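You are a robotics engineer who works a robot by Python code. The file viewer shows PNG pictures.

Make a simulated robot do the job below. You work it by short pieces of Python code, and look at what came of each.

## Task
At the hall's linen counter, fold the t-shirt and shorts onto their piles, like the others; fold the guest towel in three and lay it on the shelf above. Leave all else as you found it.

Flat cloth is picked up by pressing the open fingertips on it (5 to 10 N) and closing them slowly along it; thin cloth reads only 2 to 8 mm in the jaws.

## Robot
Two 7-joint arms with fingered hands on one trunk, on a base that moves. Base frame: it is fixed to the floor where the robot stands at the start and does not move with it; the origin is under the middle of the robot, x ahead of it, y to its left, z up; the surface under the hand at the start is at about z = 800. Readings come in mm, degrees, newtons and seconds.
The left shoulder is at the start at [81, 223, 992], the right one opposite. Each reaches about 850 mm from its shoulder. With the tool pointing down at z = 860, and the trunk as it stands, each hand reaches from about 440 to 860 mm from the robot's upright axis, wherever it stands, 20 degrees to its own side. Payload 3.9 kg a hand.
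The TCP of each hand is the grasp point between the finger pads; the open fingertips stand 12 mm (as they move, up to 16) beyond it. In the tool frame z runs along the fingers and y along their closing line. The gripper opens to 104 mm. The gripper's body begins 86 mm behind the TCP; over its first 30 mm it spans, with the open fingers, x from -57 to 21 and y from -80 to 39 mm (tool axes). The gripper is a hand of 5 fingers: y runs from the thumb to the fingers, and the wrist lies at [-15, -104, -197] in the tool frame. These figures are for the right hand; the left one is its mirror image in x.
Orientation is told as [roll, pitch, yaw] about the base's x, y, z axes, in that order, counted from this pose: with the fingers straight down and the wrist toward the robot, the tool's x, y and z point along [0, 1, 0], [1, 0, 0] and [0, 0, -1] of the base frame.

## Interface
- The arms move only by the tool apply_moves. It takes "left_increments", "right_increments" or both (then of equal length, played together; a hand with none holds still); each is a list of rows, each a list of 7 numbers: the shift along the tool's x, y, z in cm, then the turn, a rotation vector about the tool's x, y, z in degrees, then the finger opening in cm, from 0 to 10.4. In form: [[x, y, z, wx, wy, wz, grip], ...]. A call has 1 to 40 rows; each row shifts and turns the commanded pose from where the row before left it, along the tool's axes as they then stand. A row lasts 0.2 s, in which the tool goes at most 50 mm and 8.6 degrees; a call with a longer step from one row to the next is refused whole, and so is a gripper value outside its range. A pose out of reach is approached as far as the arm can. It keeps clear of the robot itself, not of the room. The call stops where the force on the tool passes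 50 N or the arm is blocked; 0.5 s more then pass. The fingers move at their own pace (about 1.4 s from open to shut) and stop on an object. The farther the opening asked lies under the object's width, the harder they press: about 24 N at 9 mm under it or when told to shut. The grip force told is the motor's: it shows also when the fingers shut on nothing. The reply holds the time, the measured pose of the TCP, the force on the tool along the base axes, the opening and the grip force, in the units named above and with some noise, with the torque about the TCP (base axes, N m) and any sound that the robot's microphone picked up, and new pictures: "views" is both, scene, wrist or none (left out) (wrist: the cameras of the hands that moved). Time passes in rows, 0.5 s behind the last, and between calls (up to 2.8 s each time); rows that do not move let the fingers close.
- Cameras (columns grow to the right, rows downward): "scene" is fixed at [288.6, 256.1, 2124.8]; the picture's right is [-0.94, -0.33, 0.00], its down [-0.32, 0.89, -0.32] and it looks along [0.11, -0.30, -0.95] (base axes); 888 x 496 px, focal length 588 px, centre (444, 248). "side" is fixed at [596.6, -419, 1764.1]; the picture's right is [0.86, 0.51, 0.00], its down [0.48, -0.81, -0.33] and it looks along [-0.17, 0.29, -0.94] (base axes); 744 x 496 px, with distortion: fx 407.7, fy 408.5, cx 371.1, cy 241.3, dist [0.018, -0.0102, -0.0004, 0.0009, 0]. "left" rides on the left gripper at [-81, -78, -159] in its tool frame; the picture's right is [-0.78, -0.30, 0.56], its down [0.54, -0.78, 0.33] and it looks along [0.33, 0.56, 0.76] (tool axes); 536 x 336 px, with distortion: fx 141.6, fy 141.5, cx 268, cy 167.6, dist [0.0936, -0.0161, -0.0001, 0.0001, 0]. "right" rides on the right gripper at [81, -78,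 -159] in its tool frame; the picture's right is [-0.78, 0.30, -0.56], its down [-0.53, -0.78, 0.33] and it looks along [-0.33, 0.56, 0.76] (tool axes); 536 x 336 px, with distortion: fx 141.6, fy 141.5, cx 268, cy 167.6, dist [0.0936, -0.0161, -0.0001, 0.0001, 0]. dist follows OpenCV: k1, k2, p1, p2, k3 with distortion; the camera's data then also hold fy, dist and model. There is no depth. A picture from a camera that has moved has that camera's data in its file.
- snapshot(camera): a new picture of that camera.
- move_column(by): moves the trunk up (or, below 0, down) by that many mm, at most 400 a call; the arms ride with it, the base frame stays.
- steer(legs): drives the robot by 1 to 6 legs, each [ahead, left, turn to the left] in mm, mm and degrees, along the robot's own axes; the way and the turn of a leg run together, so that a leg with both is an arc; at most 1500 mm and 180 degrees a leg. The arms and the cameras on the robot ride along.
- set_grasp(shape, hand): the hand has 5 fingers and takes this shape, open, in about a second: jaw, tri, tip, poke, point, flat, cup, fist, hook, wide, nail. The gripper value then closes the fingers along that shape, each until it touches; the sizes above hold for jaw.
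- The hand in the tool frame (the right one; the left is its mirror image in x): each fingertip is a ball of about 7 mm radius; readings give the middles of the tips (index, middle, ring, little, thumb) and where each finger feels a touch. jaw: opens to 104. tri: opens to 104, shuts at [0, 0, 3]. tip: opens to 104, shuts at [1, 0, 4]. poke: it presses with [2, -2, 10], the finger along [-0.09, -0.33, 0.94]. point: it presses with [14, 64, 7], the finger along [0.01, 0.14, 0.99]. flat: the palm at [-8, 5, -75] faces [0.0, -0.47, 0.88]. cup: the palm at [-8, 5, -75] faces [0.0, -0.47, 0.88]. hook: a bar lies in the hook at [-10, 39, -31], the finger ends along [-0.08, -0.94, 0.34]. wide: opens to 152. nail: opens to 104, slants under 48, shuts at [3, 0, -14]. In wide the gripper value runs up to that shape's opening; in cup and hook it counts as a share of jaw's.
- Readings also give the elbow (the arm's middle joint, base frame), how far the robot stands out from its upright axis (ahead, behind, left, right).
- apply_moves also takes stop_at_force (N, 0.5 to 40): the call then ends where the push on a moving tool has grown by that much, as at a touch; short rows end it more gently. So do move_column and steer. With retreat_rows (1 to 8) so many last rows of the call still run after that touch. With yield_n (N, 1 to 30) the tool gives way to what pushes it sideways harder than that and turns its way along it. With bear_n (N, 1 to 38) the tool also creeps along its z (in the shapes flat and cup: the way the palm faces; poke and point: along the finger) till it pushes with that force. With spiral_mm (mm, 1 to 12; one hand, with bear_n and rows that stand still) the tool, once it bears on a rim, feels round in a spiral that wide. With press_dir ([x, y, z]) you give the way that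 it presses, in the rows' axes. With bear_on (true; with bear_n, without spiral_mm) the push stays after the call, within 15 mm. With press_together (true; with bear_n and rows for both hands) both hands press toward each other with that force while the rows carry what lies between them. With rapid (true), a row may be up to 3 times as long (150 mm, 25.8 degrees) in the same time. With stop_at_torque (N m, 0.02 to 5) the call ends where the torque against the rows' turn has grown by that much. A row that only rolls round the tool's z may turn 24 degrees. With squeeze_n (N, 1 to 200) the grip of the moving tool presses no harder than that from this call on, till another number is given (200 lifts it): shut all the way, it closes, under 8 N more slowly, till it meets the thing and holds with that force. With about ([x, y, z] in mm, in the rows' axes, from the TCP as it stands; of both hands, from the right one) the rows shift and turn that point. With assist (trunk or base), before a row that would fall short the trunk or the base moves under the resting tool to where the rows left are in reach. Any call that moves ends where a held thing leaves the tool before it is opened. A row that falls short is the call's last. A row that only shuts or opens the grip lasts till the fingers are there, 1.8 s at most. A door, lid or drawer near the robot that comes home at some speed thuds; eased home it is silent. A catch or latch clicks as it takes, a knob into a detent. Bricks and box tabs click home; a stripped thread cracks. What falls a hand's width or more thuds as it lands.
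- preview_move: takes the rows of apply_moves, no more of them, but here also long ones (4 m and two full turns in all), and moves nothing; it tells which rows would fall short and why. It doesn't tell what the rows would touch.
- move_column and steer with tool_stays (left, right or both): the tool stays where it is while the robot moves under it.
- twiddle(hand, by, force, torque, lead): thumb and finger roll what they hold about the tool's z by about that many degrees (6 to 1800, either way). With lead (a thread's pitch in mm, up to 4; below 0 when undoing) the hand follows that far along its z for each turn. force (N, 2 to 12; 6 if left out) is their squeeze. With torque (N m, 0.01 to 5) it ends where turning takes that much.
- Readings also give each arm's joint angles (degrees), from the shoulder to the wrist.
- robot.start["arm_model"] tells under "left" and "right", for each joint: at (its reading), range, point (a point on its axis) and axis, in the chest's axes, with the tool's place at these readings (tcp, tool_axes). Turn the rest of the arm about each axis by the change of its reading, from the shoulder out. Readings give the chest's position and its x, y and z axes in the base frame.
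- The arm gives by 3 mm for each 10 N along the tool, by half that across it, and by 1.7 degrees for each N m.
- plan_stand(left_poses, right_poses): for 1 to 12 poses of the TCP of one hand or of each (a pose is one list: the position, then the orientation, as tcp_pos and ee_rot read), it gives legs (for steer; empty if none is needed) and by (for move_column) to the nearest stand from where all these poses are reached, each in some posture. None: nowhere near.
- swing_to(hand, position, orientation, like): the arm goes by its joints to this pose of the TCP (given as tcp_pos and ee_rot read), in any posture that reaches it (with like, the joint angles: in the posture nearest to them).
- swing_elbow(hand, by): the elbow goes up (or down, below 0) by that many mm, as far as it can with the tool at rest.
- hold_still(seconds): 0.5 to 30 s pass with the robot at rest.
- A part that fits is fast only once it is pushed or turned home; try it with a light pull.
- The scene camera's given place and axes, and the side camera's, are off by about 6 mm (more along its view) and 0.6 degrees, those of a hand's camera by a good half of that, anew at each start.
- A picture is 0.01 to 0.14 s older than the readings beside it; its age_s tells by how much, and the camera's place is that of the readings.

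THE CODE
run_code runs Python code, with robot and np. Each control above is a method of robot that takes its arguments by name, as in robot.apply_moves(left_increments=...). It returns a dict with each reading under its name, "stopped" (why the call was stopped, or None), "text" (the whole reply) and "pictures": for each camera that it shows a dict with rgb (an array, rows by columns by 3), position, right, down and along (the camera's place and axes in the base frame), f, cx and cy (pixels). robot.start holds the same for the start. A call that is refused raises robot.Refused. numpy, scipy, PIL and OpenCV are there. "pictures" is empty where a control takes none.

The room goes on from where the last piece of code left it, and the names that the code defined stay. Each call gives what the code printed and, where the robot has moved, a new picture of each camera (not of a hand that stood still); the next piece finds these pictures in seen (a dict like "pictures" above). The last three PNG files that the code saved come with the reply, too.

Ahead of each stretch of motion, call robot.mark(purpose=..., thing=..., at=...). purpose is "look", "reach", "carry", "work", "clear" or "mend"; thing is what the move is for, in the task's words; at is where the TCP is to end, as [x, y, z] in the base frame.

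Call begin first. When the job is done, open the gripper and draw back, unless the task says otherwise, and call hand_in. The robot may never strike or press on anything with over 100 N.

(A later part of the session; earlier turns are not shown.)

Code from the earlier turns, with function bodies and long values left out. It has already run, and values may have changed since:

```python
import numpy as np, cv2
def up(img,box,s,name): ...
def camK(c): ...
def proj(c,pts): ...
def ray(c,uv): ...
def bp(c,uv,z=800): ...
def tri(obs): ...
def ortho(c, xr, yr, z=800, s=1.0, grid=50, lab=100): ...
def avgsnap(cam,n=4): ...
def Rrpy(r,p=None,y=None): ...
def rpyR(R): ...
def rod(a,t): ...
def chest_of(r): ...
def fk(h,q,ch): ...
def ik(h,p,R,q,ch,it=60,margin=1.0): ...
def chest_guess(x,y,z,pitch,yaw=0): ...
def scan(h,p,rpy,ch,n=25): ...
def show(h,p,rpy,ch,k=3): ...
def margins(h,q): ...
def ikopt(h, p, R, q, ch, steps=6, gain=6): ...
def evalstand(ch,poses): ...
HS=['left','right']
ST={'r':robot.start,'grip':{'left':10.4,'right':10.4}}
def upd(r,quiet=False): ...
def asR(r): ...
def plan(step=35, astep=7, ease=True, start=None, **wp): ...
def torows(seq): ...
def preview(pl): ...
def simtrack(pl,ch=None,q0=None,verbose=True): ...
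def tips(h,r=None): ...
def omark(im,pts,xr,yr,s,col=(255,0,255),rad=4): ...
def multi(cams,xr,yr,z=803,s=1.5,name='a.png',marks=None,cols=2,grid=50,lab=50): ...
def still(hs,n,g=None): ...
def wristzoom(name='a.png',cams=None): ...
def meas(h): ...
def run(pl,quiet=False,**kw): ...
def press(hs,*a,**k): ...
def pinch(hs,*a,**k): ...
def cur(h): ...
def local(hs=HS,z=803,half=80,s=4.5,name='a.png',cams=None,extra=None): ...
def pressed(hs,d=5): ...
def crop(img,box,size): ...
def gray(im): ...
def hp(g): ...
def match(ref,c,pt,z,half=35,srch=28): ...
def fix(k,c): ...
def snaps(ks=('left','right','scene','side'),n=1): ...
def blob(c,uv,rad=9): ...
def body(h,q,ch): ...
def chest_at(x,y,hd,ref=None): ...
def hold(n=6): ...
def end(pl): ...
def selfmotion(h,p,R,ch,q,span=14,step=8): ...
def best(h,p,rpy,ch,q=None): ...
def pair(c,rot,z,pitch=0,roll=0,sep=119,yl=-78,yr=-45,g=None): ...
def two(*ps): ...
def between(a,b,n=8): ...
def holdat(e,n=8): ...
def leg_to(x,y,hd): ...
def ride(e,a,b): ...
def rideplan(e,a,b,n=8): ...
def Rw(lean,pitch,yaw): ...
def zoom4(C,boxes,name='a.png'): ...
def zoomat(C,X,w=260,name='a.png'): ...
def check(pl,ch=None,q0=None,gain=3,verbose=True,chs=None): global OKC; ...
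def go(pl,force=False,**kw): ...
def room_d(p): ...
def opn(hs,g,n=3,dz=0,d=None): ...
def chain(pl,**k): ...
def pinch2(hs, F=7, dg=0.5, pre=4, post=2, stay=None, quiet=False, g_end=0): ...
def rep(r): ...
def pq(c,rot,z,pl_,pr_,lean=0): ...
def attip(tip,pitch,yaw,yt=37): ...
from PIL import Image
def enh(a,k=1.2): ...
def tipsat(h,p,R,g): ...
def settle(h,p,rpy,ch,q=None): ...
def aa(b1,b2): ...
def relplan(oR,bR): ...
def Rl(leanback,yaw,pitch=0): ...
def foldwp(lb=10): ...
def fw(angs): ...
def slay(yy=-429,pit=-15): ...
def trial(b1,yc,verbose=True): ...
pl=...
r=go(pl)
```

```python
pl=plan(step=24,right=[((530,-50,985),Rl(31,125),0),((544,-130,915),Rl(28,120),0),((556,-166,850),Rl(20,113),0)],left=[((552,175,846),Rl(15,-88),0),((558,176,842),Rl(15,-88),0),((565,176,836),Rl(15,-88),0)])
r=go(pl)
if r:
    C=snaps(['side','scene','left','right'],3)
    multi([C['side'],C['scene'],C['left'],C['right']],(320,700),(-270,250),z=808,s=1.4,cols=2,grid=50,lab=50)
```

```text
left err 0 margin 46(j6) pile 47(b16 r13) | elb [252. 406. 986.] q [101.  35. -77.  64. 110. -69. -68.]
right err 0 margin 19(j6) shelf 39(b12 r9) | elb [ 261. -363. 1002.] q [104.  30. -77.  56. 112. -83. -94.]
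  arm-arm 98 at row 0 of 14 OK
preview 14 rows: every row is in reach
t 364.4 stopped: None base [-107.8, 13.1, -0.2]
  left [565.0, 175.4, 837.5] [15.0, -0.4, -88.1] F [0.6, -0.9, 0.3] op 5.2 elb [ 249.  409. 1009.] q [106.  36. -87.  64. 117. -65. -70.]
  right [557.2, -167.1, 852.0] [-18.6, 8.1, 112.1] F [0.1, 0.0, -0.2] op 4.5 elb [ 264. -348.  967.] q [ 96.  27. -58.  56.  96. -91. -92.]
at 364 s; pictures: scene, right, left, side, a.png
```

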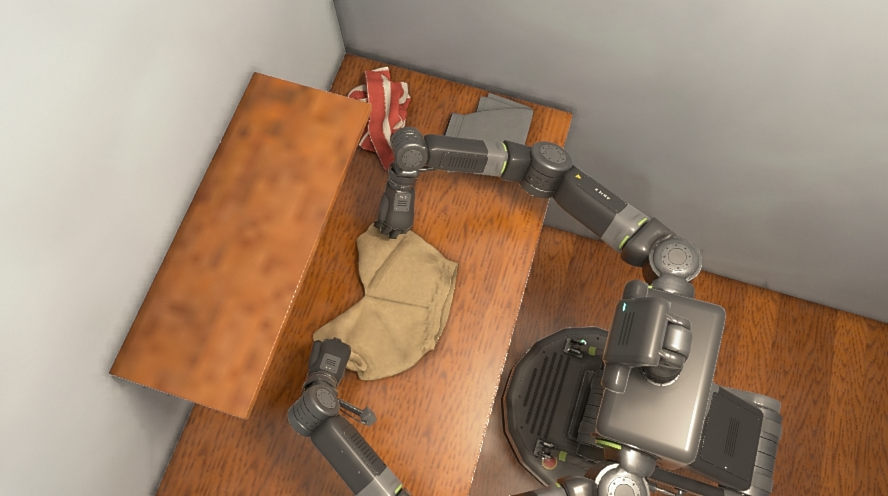

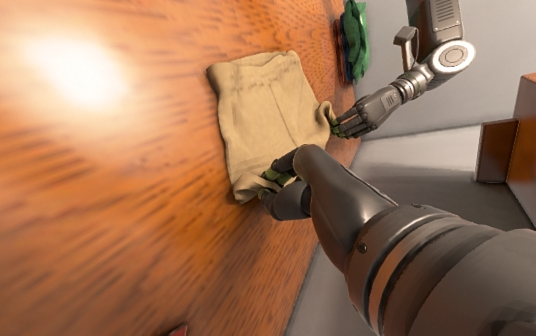

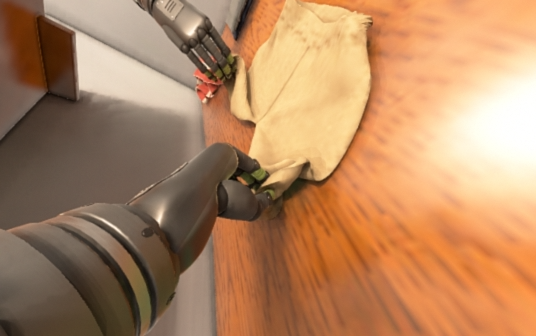

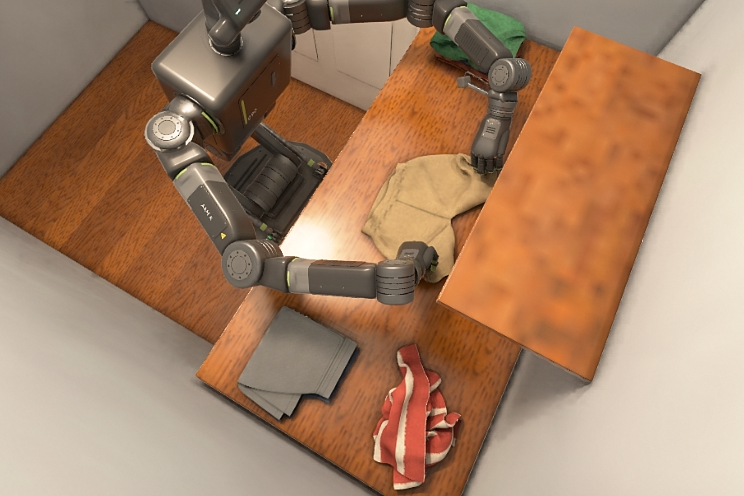

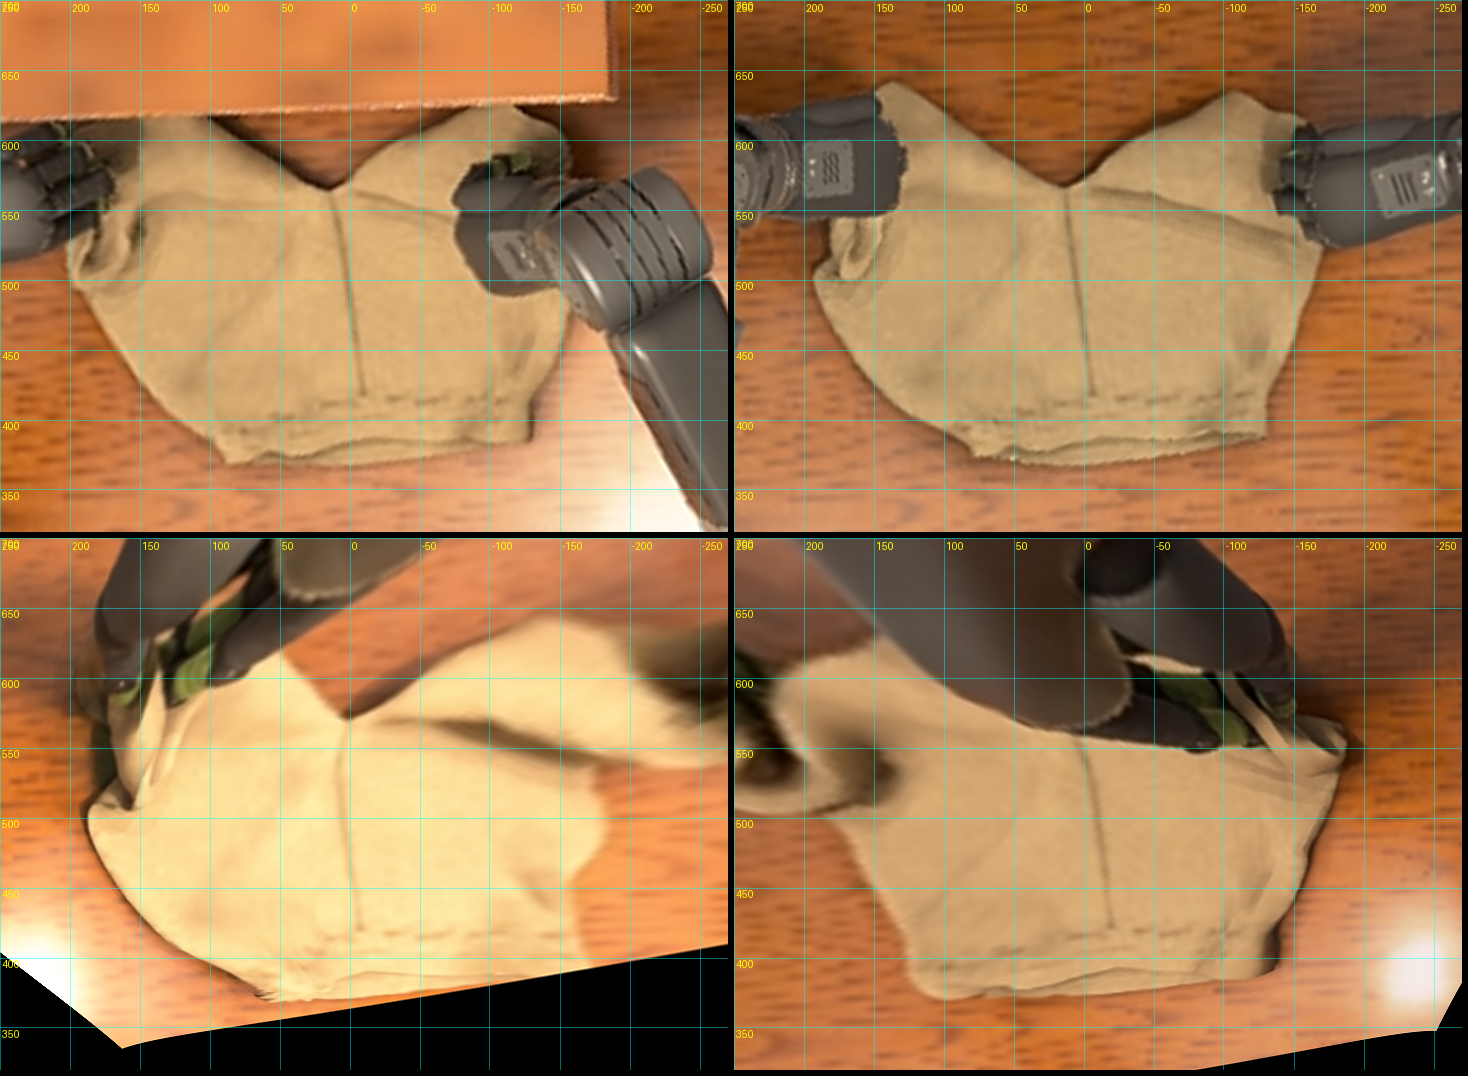

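```python
pl=plan(step=14,right=[((595,-166,836),Rl(19,100),0),((630,-164,824),Rl(18,88),0)],left=[((592,180,830),Rl(16,-88),0),((618,183,823),Rl(16,-88),0)])
robot.mark(purpose="work",thing="shorts",at=[630,-164,824])
r=go(pl)
if r:
    C=snaps(['side','scene','left','right'],3)
    multi([C['scene'],C['right']],(340,720),(-270,250),z=808,s=1.5,cols=2,grid=50,lab=50)
```

```text
left err 0 margin 39(j4)  | elb [279. 351. 989.] q [102.  25. -77.  41. 113. -72. -81.]
right err 0 margin 25(j6)  | elb [ 282. -310.  976.] q [ 99.  20. -64.  35. 101. -75. -85.]
  arm-arm 223 at row 0 of 8 OK
preview 8 rows: every row is in reach
t 366.7 stopped: None base [-107.8, 13.1, -0.2]
  left [617.0, 183.8, 823.7] [15.8, -0.6, -88.0] F [-1.6, -0.7, 0.1] op 5.2 elb [275. 353. 997.] q [104.  25. -84.  41. 118. -70. -82.]
  right [628.8, -164.2, 824.1] [-17.7, -0.9, 87.8] F [-0.1, 0.6, 1.1] op 4.5 elb [ 277. -305.  966.] q [ 96.  19. -55.  35.  93. -78. -84.]
at 367 s; pictures: scene, right, left, side, a.png
```

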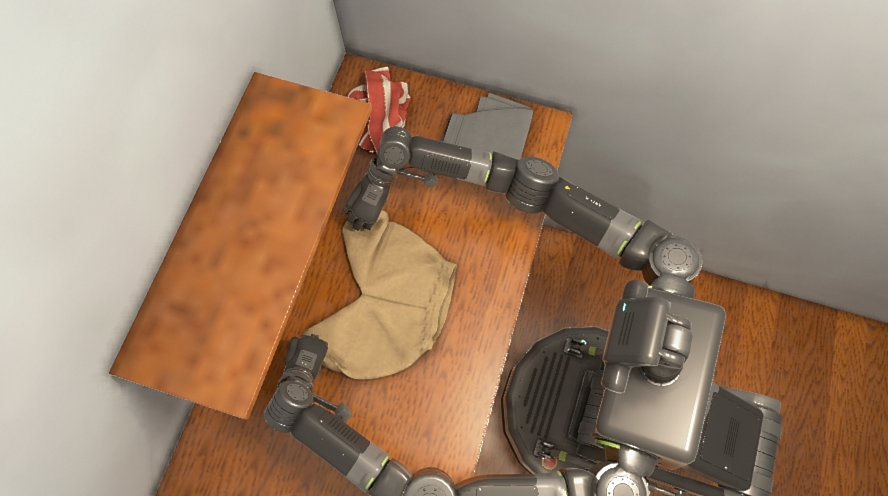

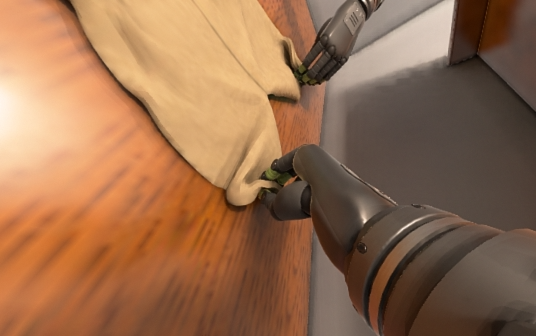

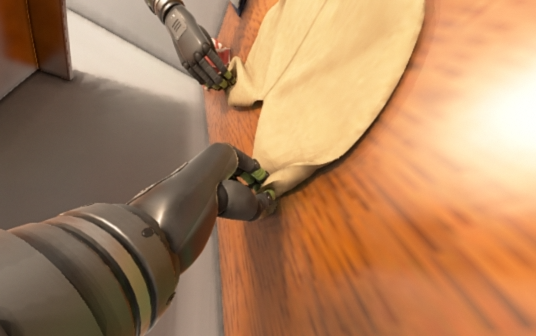

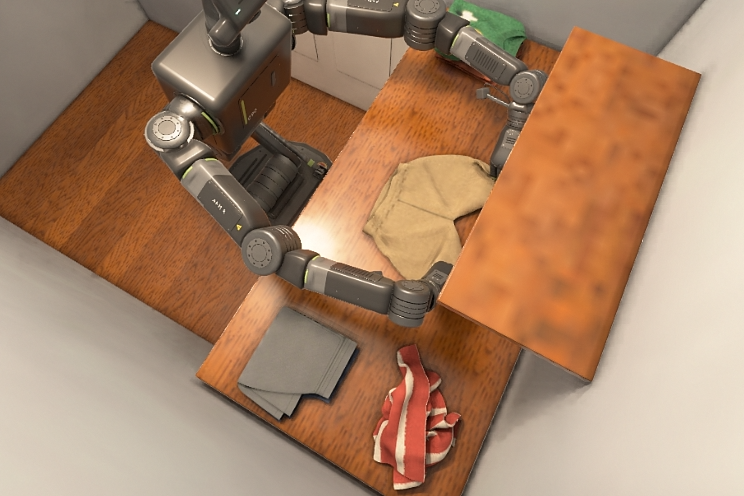

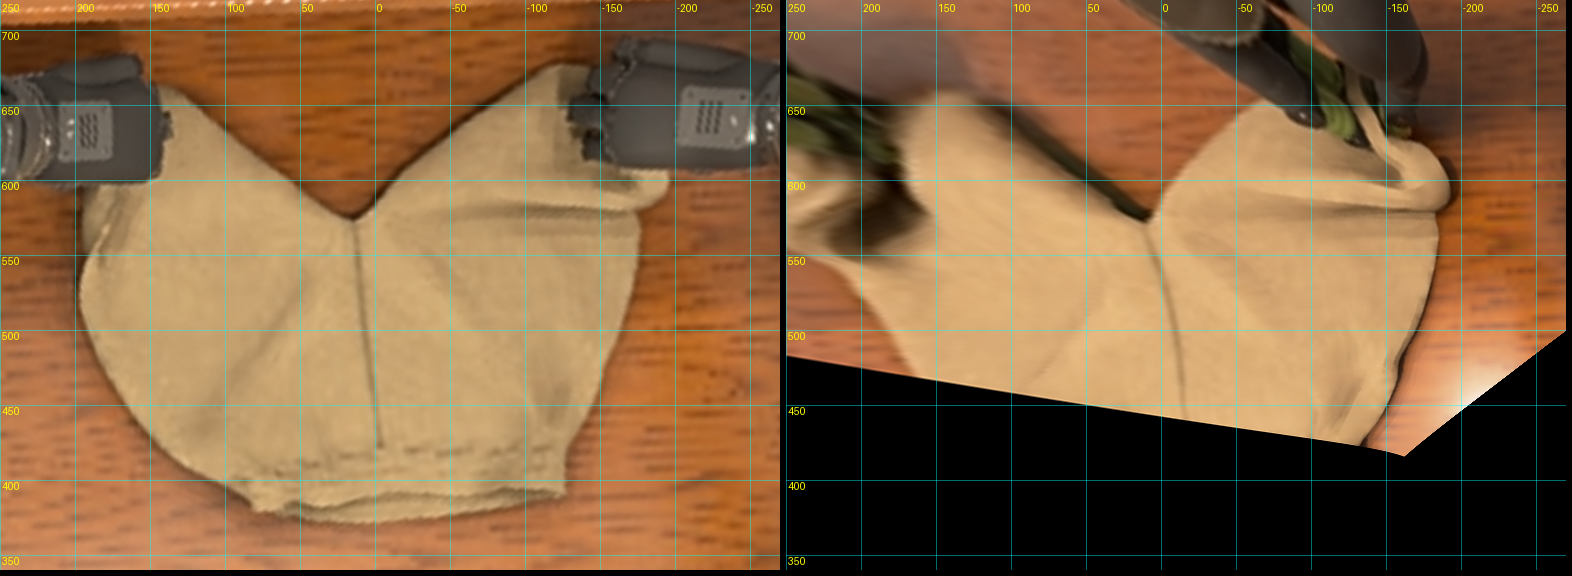

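```python
pl=plan(step=24,right=[((570,-168,900),Rl(20,92),0),((520,-170,1005),Rl(20,98),0)],left=[((562,184,900),Rl(20,-90),0),((520,182,1005),Rl(20,-96),0)])
robot.mark(purpose="mend",thing="shorts",at=[520,-170,1005])
r=go(pl)
if r:
    C=snaps(['side','scene'],4)
    out=Image.new('RGB',(1500,750))
    out.paste(crop(C['side']['rgb'],(350,100,530,280),(750,750)),(0,0))
    out.paste(crop(C['scene']['rgb'],(300,195,490,385),(750,750)),(750,0));out.save('b.png')
```

```text
left err 0 margin 32(j6) shelf 33(b11 r5) | elb [ 237.  415. 1068.] q [118.  37. -75.  68. 115. -83. -66.]
right err 0 margin 26(j6) shelf 44(b12 r5) | elb [ 242. -387. 1052.] q [114.  35. -66.  65. 109. -89. -68.]
  arm-arm 234 at row 10 of 11 OK
preview 11 rows: every row is in reach
t 369.3 stopped: None base [-107.8, 13.1, -0.2]
  left [519.5, 183.1, 1003.9] [19.9, 1.9, -95.5] F [-0.7, 0.1, -0.5] op 5.2 elb [ 227.  418. 1083.] q [122.  38. -83.  68. 120. -80. -68.]
  right [519.6, -168.8, 1005.4] [-19.7, 3.0, 97.5] F [0.1, -0.3, -0.4] op 4.5 elb [ 253. -373. 1026.] q [108.  31. -53.  65.  99. -95. -66.]
at 370 s; pictures: scene, right, left, side, b.png
```

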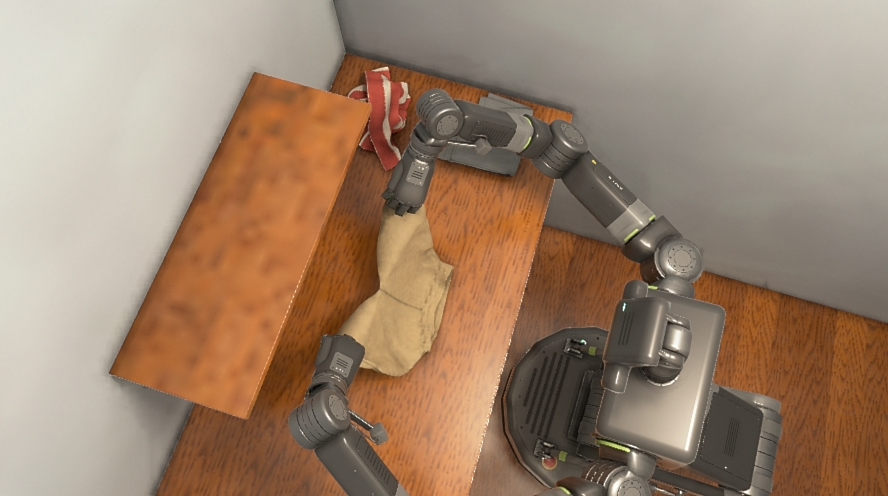

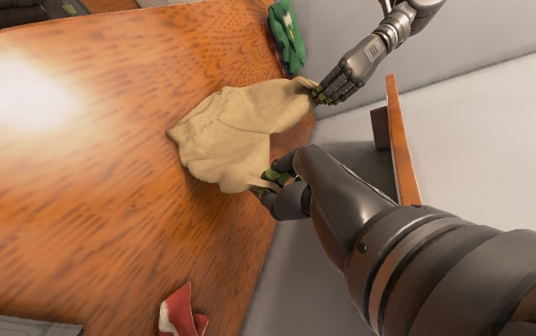

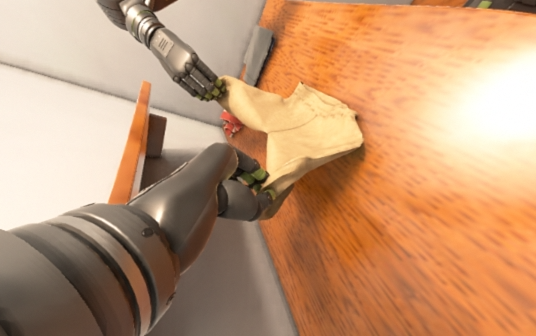

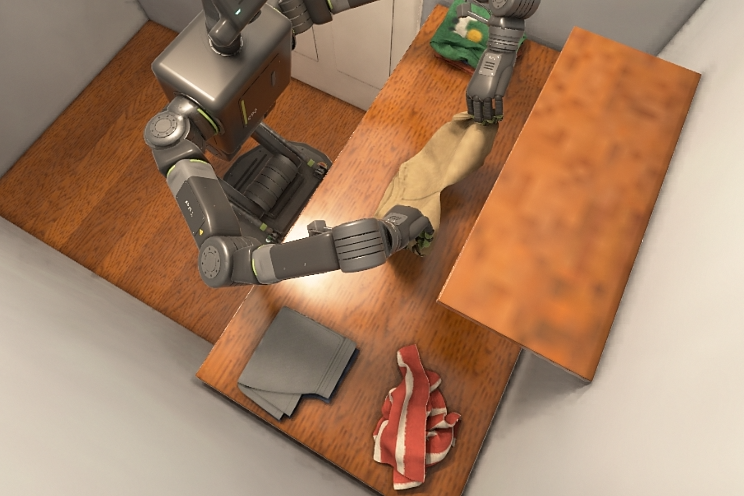

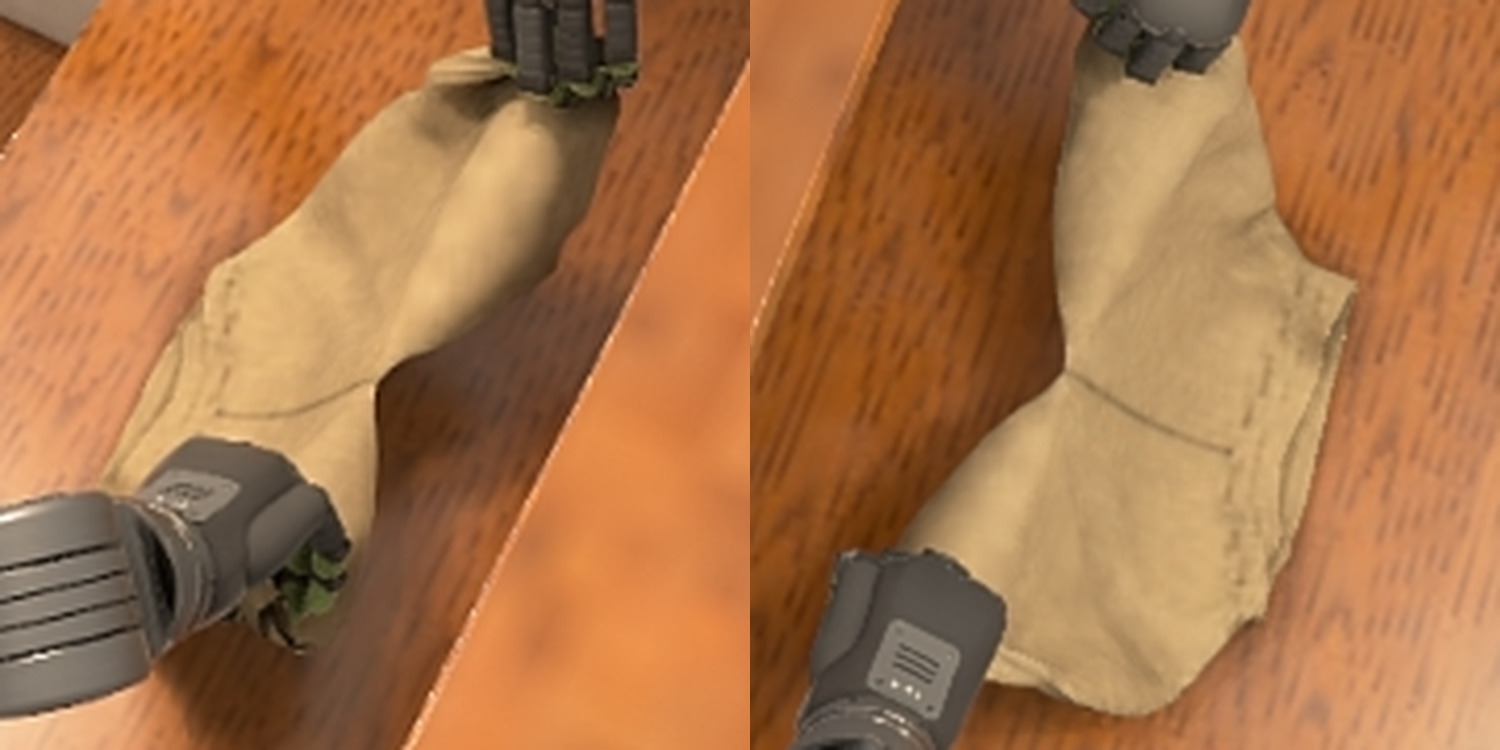

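```python
pl=plan(step=22,right=[((570,-110,995),Rl(30,94),0),((612,-76,972),Rl(34,90),0),((612,-82,945),Rl(33,90),0)],left=[((570,128,995),Rl(30,-94),0),((612,96,972),Rl(34,-90),0),((612,102,945),Rl(33,-90),0)])
robot.mark(purpose="mend",thing="shorts",at=[612,-82,945])
r=go(pl)
if r:
    C=snaps(['side','scene','left','right'],3)
    out=Image.new('RGB',(1700,600))
    out.paste(crop(C['scene']['rgb'],(290,215,470,385),(635,600)),(0,0))
    out.paste(crop(C['left']['rgb'],(200,0,420,250),(528,600)),(640,0))
    out.paste(crop(C['right']['rgb'],(116,0,336,250),(528,600)),(1170,0));out.save('b.png')
```

```text
left err 0 margin 36(j6) shelf 15(b11 r7) | elb [ 272.  364. 1035.] q [111.  27. -78.  63. 103. -60. -67.]
right err 0 margin 22(j6) shelf 30(b12 r7) | elb [ 274. -332. 1010.] q [105.  24. -66.  62.  94. -66. -67.]
  arm-arm 64 at row 7 of 10 OK
preview 10 rows: every row is in reach
t 372.3 stopped: None base [-107.8, 13.1, -0.2]
  left [612.1, 100.0, 946.3] [33.4, -0.1, -90.0] F [1.0, 1.2, -0.2] op 5.2 elb [ 266.  364. 1051.] q [114.  28. -85.  63. 109. -57. -68.]
  right [613.3, -81.3, 946.0] [-33.2, -0.3, 89.9] F [0.0, -0.4, 0.1] op 4.5 elb [ 274. -323.  988.] q [101.  22. -57.  62.  87. -70. -67.]
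at 373 s; pictures: scene, right, left, side, b.png
```

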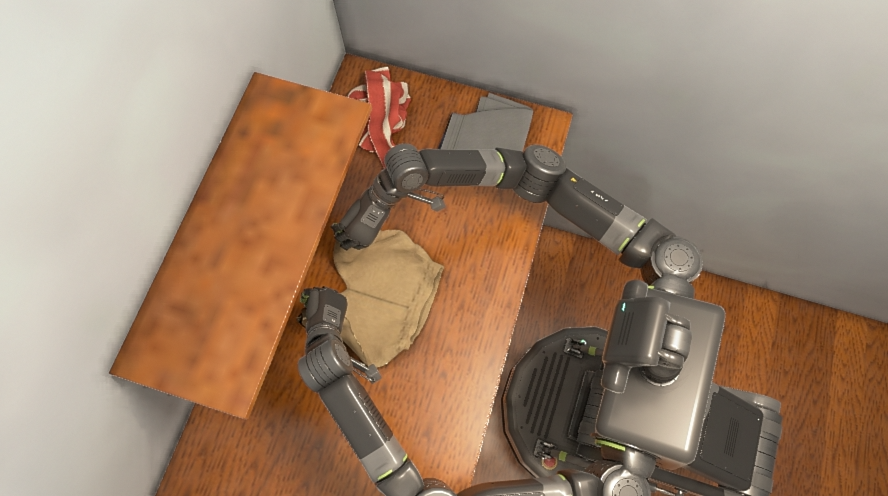

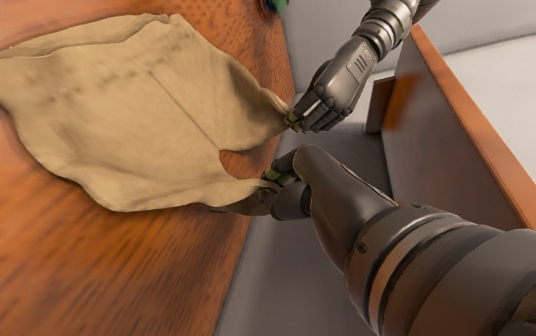

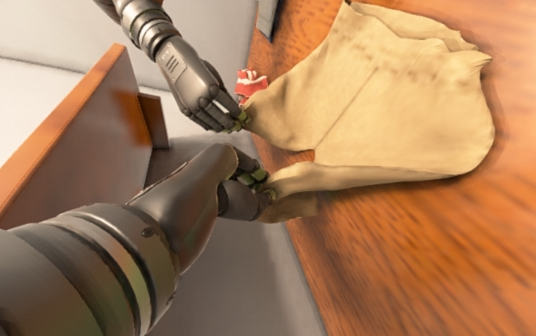

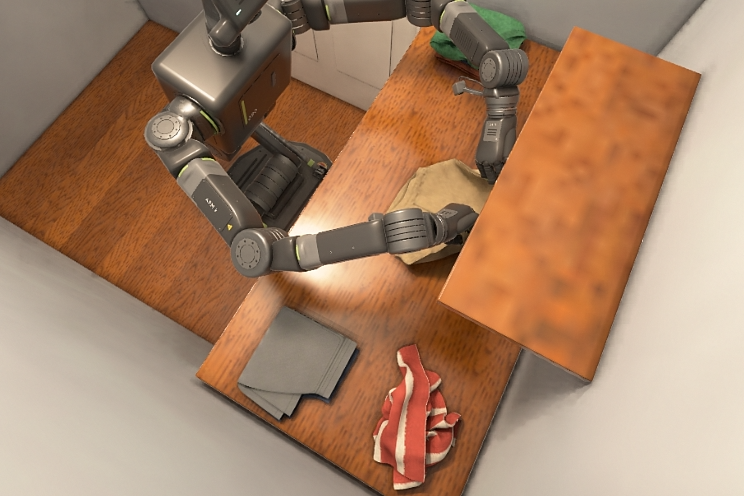

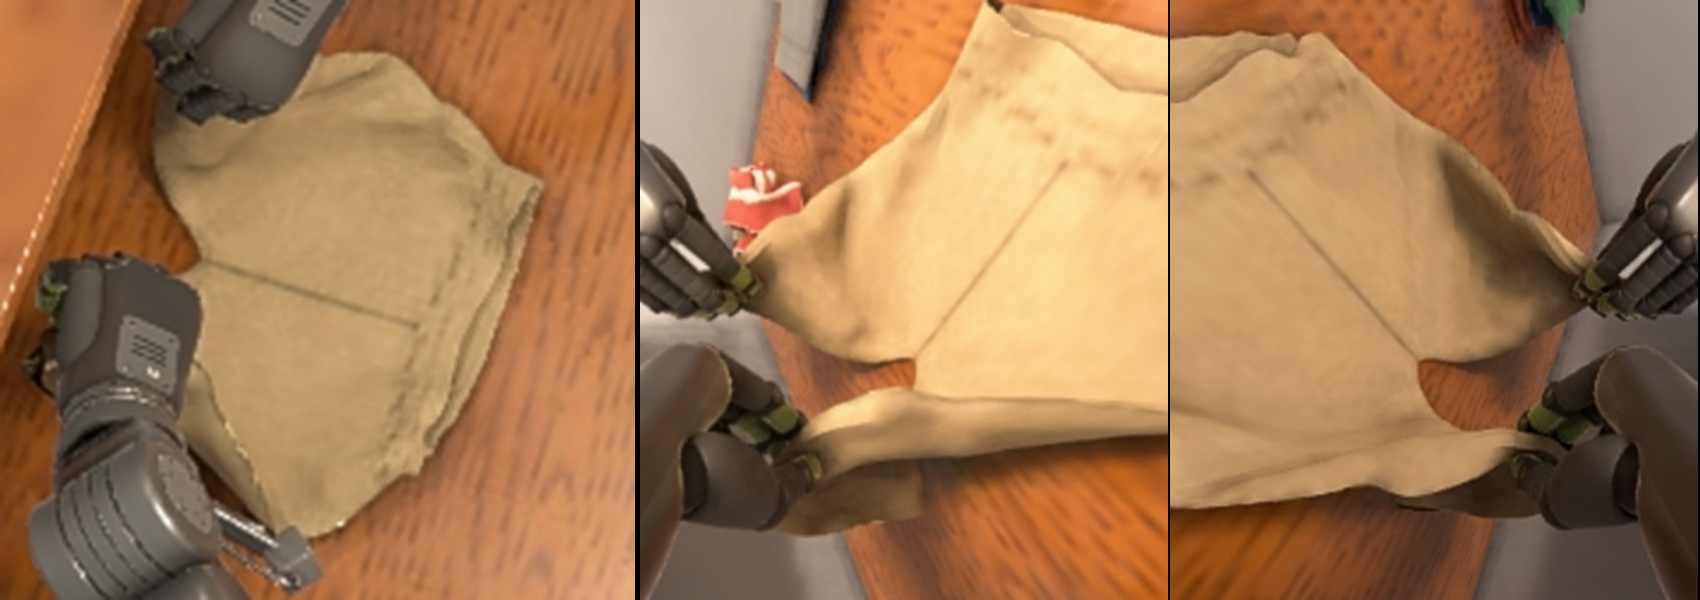

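```python
for h,uv in [('left',(316.5,215)),('left',(316,196)),('right',(211,211))]:
    print(h,uv,[np.round(bp(C[h],uv,z)) for z in (803,820,840)])
print(tri([(C['left'],(314.5,150)),(C['right'],(220,150))]))
crop(C['left']['rgb'],(250,160,350,240),(750,600)).save('a.png')
```

```text
left (316.5, 215) [array([700., 116., 803.]), array([682., 121., 820.]), array([661., 127., 840.])]
left (316, 196) [array([675.,  85., 803.]), array([659.,  92., 820.]), array([640., 100., 840.])]
right (211, 211) [array([675., -99., 803.]), array([ 659., -103.,  820.]), array([ 640., -109.,  840.])]
(array([612.00661614,   8.97291223, 805.72993561]), [0.45009900712860207, 0.45009900712863177])
at 373 s; pictures: a.png
```

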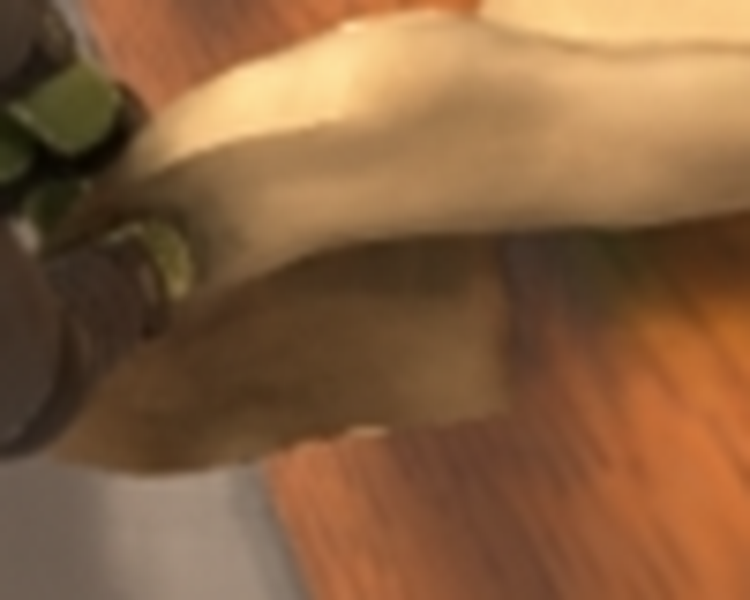

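```python
wp=[(590,112,928,30),(555,146,893,24),(538,163,853,16),(538,167,828,10)]
pl=plan(step=20,right=[((x,9-y,z),Rl(l,88),0) for x,y,z,l in wp],left=[((x,9+y,z),Rl(l,-88),0) for x,y,z,l in wp])
robot.mark(purpose="mend",thing="shorts",at=[538,-158,828])
r=go(pl)
if r:
    C=snaps(['side','scene','left','right'],3)
    multi([C['scene'],C['side']],(380,740),(-240,250),z=808,s=1.6,cols=2,grid=50,lab=50)
```

```text
left err 0 margin 45(j6) shelf 20(b11 r0) pile 46(b16 r10) | elb [246. 416. 987.] q [102.  37. -79.  68. 112. -70. -64.]
right err 0 margin 38(j6) shelf 34(b12 r0) | elb [ 245. -384.  956.] q [ 94.  34. -65.  66. 102. -77. -63.]
  arm-arm 81 at row 0 of 11 OK
preview 11 rows: every row is in reach
t 376.0 stopped: None base [-107.8, 13.1, -0.2]
  left [539.2, 177.2, 827.1] [9.8, -0.1, -88.2] F [0.1, -1.0, -0.4] op 5.2 elb [ 244.  416. 1008.] q [106.  38. -89.  67. 119. -67. -67.]
  right [536.2, -158.9, 827.7] [-9.9, -0.4, 88.4] F [-0.3, -0.1, -0.2] op 4.4 elb [ 244. -377.  943.] q [ 90.  33. -58.  67.  97. -81. -63.]
at 376 s; pictures: scene, right, left, side, a.png
```

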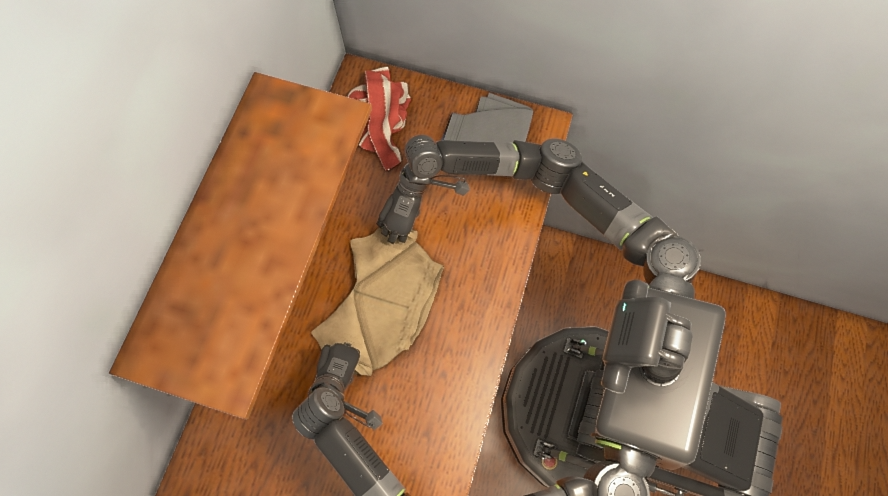

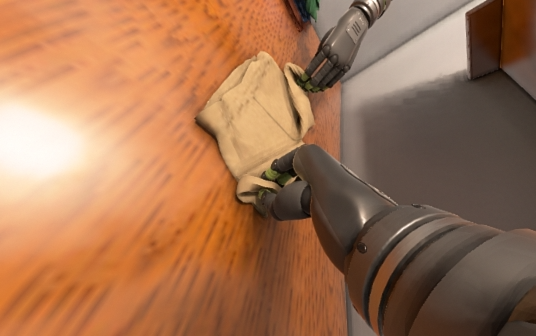

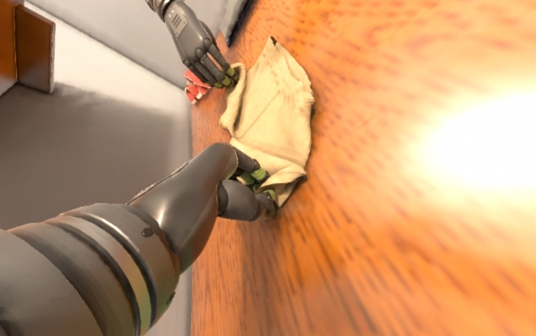

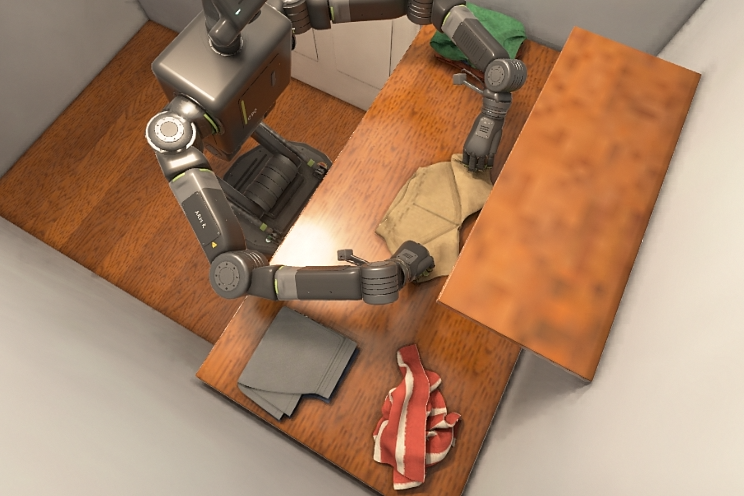

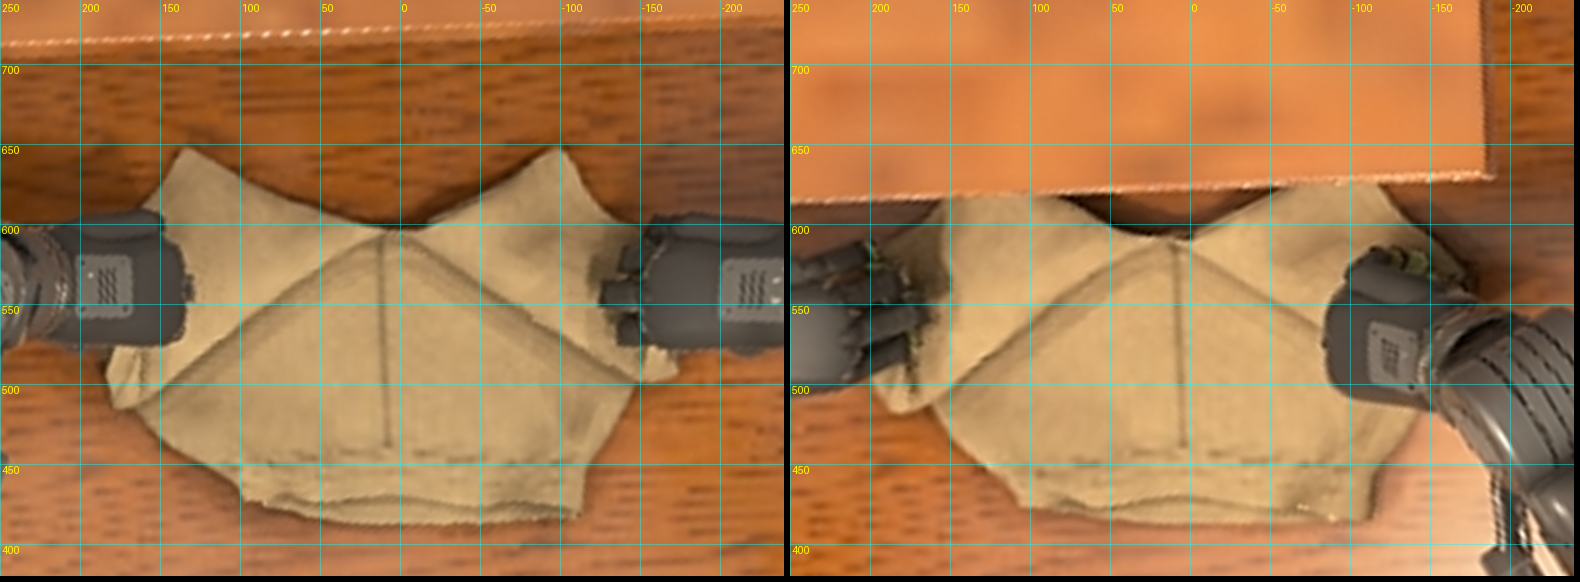

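```python
wp=[(570,172,823,14),(610,174,823,22),(662,170,825,30)]
pl=plan(step=14,right=[((x,9-y,z),Rl(l,88),0) for x,y,z,l in wp],left=[((x,9+y,z),Rl(l,-88),0) for x,y,z,l in wp])
robot.mark(purpose="work",thing="shorts",at=[662,-161,825])
r=go(pl)
if r:
    C=snaps(['side','scene','left','right'],3)
    multi([C['scene'],C['right']],(380,760),(-240,250),z=808,s=1.6,cols=2,grid=50,lab=50)
```

```text
left err 0 margin 40(j4) pile 48(b16 r6) | elb [279. 350. 974.] q [ 99.  24. -73.  42. 108. -60. -89.]
right err 0 margin 35(j6)  | elb [ 277. -317.  960.] q [ 96.  21. -61.  39.  98. -65. -90.]
  arm-arm 229 at row 0 of 12 OK
preview 12 rows: every row is in reach
t 379.1 stopped: None base [-107.8, 13.1, -0.2]
  left [661.7, 179.5, 825.1] [30.0, -1.3, -88.5] F [0.1, -0.8, 0.5] op 5.2 elb [275. 351. 987.] q [102.  26. -82.  42. 116. -58. -90.]
  right [664.5, -162.5, 824.0] [-30.0, -0.9, 88.3] F [-0.1, -0.3, 0.3] op 4.5 elb [ 278. -313.  951.] q [ 94.  20. -54.  38.  91. -67. -90.]
at 379 s; pictures: scene, right, left, side, a.png
```

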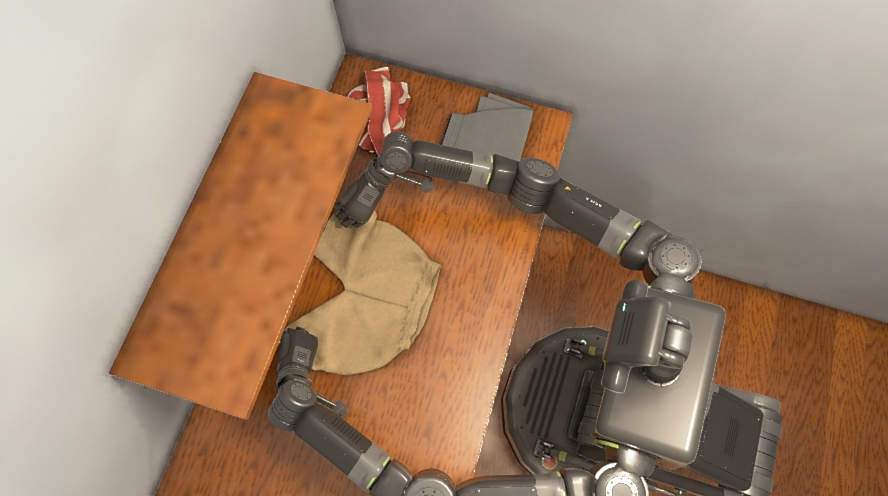

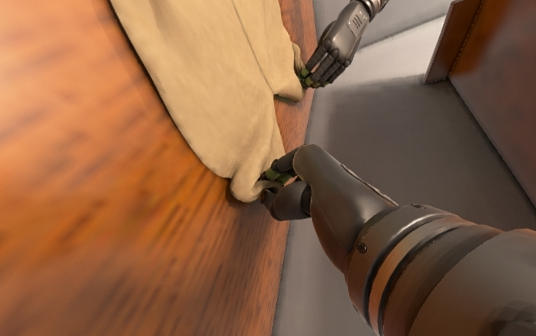

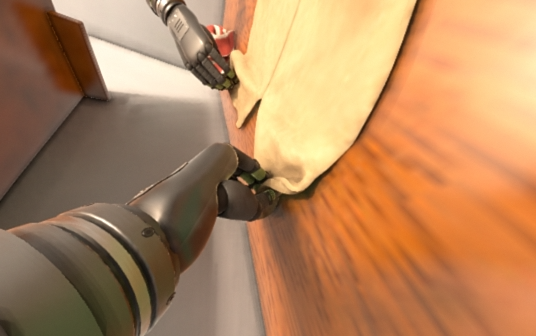

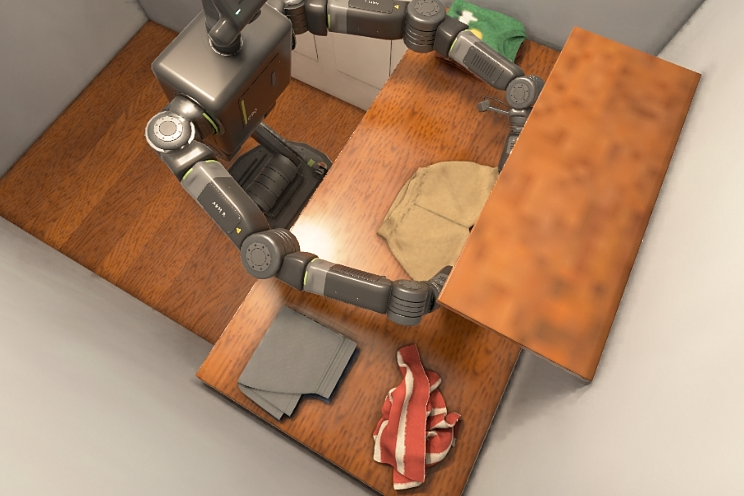

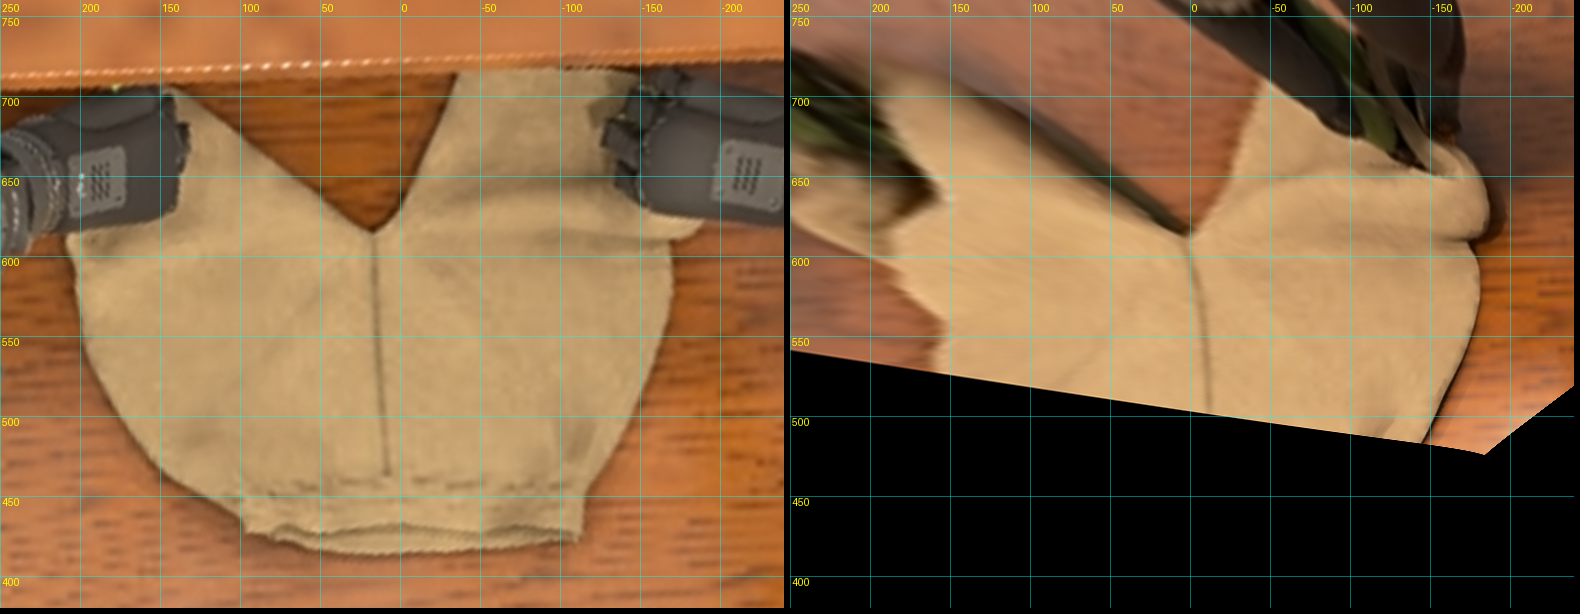

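```python
b0=ST['r']['robot x, y, heading'];b1=(-20,-45,0)
Q=check(hold(8),chs=between(b0,b1,8));ok=OKC
e={h:meas(h) for h in HS}
RRr=Rl(20,88);pR=np.array([678,-160,822.]);u=np.array([0,-1.,0])
def relR():
    pl=plan(step=14,right=[(pR,RRr,0)])
    for f in (0.35,0.7,1,1): pl['right'].append((pR+u*15*f,RRr,round(3.4*f,2)))
    return chain(pl,step=22,right=[(pR+u*58+[0,0,1],Rl(18,88),3.4),(pR+u*70+[-15,0,40],Rl(18,90),3.4),((540,-60,900),Rl(12,108),4.8),((474,129,848),Rl(5,122),4.8)])
pl=relR()
Q=check(pl,ch=chest_at(*b1),q0=Q);ok&=OKC
def fw2(angs,pR0=(478,122),pL0=(662,179),eL=(680,-150),eR=(489,-95)):
    L=[];R=[]
    for a in angs:
        c,s=np.cos(np.radians(a)),np.sin(np.radians(a));f=(1-c)/2
        L.append(((pL0[0]+(eL[0]-pL0[0])*f,pL0[1]+(eL[1]-pL0[1])*f,822+88*s+a/180*5),Rl(25+8*s,-88+4*f),0))
        R.append(((pR0[0]+(eR[0]-pR0[0])*f,pR0[1]+(eR[1]-pR0[1])*f,814+72*s+a/180*14),Rl(8+6*s,122-58*f),0))
    return L,R
L,R=fw2((22,45,68,90,112,135,157,180))
p2=plan(start={'left':e['left'],'right':(np.array([478,122,814.]),Rl(3,122))},left=L,right=R)
check(p2,ch=chest_at(*b1),q0=Q);print(ok,OKC)
```

```text
left err 0 margin 45(j4) pile 32(b16 r7) | elb [295. 402. 969.] q [ 96.  47. -76.  74. 108. -56. -79.]
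right err 0 margin 42(j4) top 49(b16 r7) pile 24(b16 r7) | elb [ 333. -432.  925.] q [ 88.  32. -61.  77.  86. -61. -62.]
  arm-arm 234 at row 7 of 8 OK
right err 0 margin 17(j2) shelf 2(b12 r16) pile 33(b16 r0) | elb [ 380. -215. 1010.] q [106.  -6. -82.  59. 114. -76. -60.]
  arm-arm 37 at row 31 of 32 NOT OK
left err 0 margin 26(j2) shelf 3(b11 r6) pile 36(b16 r0) | elb [387. 169. 982.] q [101.   3. -81.  52.  89. -50. -46.]
right err 0 margin 18(j2)  | elb [ 313. -475. 1001.] q [105.  42. -87. 113.  79. -54.   8.]
  arm-arm -7 at row 11 of 14 NOT OK
False False
at 379 s; pictures: none, as the robot has not moved
```

```python
def relR():
    pl=plan(step=14,right=[(pR,RRr,0)])
    for f in (0.35,0.7,1,1): pl['right'].append((pR+u*15*f,RRr,round(3.4*f,2)))
    return chain(pl,step=24,right=[(pR+u*58+[0,0,1],Rl(20,88),3.4),(pR+u*70+[-25,0,32],Rl(22,90),3.4),((530,-70,875),Rl(20,106),4.8),((474,129,846),Rl(8,120),4.8)])
def fw2(angs,pR0=(478,122),pL0=(662,179),eL=(680,-150),eR=(489,-95)):
    L=[];R=[]
    for a in angs:
        c,s=np.cos(np.radians(a)),np.sin(np.radians(a));f=(1-c)/2
        L.append(((pL0[0]+(eL[0]-pL0[0])*f,pL0[1]+(eL[1]-pL0[1])*f,822+84*s+a/180*5),Rl(30-14*a/180+15*s,-88-16*f),0))
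        R.append(((pR0[0]+(eR[0]-pR0[0])*f,pR0[1]+(eR[1]-pR0[1])*f,814+70*s+a/180*14),Rl(8+10*a/180+6*s,120-48*f),0))
    return L,R
for b1 in [(-20,-45,0),(-25,-40,6)]:
    Q=check(hold(8),chs=between(b0,b1,8),verbose=False);ok=OKC
    Q=check(relR(),ch=chest_at(*b1),q0=Q);ok&=OKC
    L,R=fw2((22,45,68,90,112,135,157,180))
    p2=plan(start={'left':e['left'],'right':(np.array([478,122,814.]),Rl(3,120))},left=L,right=R)
    check(p2,ch=chest_at(*b1),q0=Q);print(ok,OKC)
```

```text
right err 0 margin 18(j2) shelf 43(b12 r14) pile 33(b16 r0) | elb [ 381. -225. 1006.] q [105.  -5. -81.  64. 109. -73. -56.]
  arm-arm 38 at row 28 of 29 OK
left err 15 margin 1(j4) shelf 1(b11 r8) pile 33(b16 r0) | elb [ 361.   49. 1013.] q [104. -12. -74.  18. 104. -72. -83.]
right err 0 margin 19(j2) rw 42(b16 r13) | elb [ 306. -483.  990.] q [102.  44. -85. 117.  72. -52.   1.]
  arm-arm 11 at row 8 of 14 NOT OK
True False
right err 0 margin 28(j2) shelf 42(b12 r14) pile 29(b16 r0) | elb [ 402. -232.  999.] q [104.   5. -79.  72. 107. -73. -51.]
  arm-arm 38 at row 28 of 29 OK
left err 49 margin 1(j2) shelf 0(b12 r9) top 48(b2 r13) pile 36(b16 r0) | elb [ 339.   78. 1009.] q [105. -22. -73.   3. 106. -72. -91.]
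right err 0 margin 22(j4) rw 41(b16 r13) | elb [ 310. -484.  984.] q [100.  53. -82. 122.  72. -53.   2.]
  arm-arm 11 at row 8 of 14 NOT OK
True False
at 379 s; pictures: none, as the robot has not moved
```

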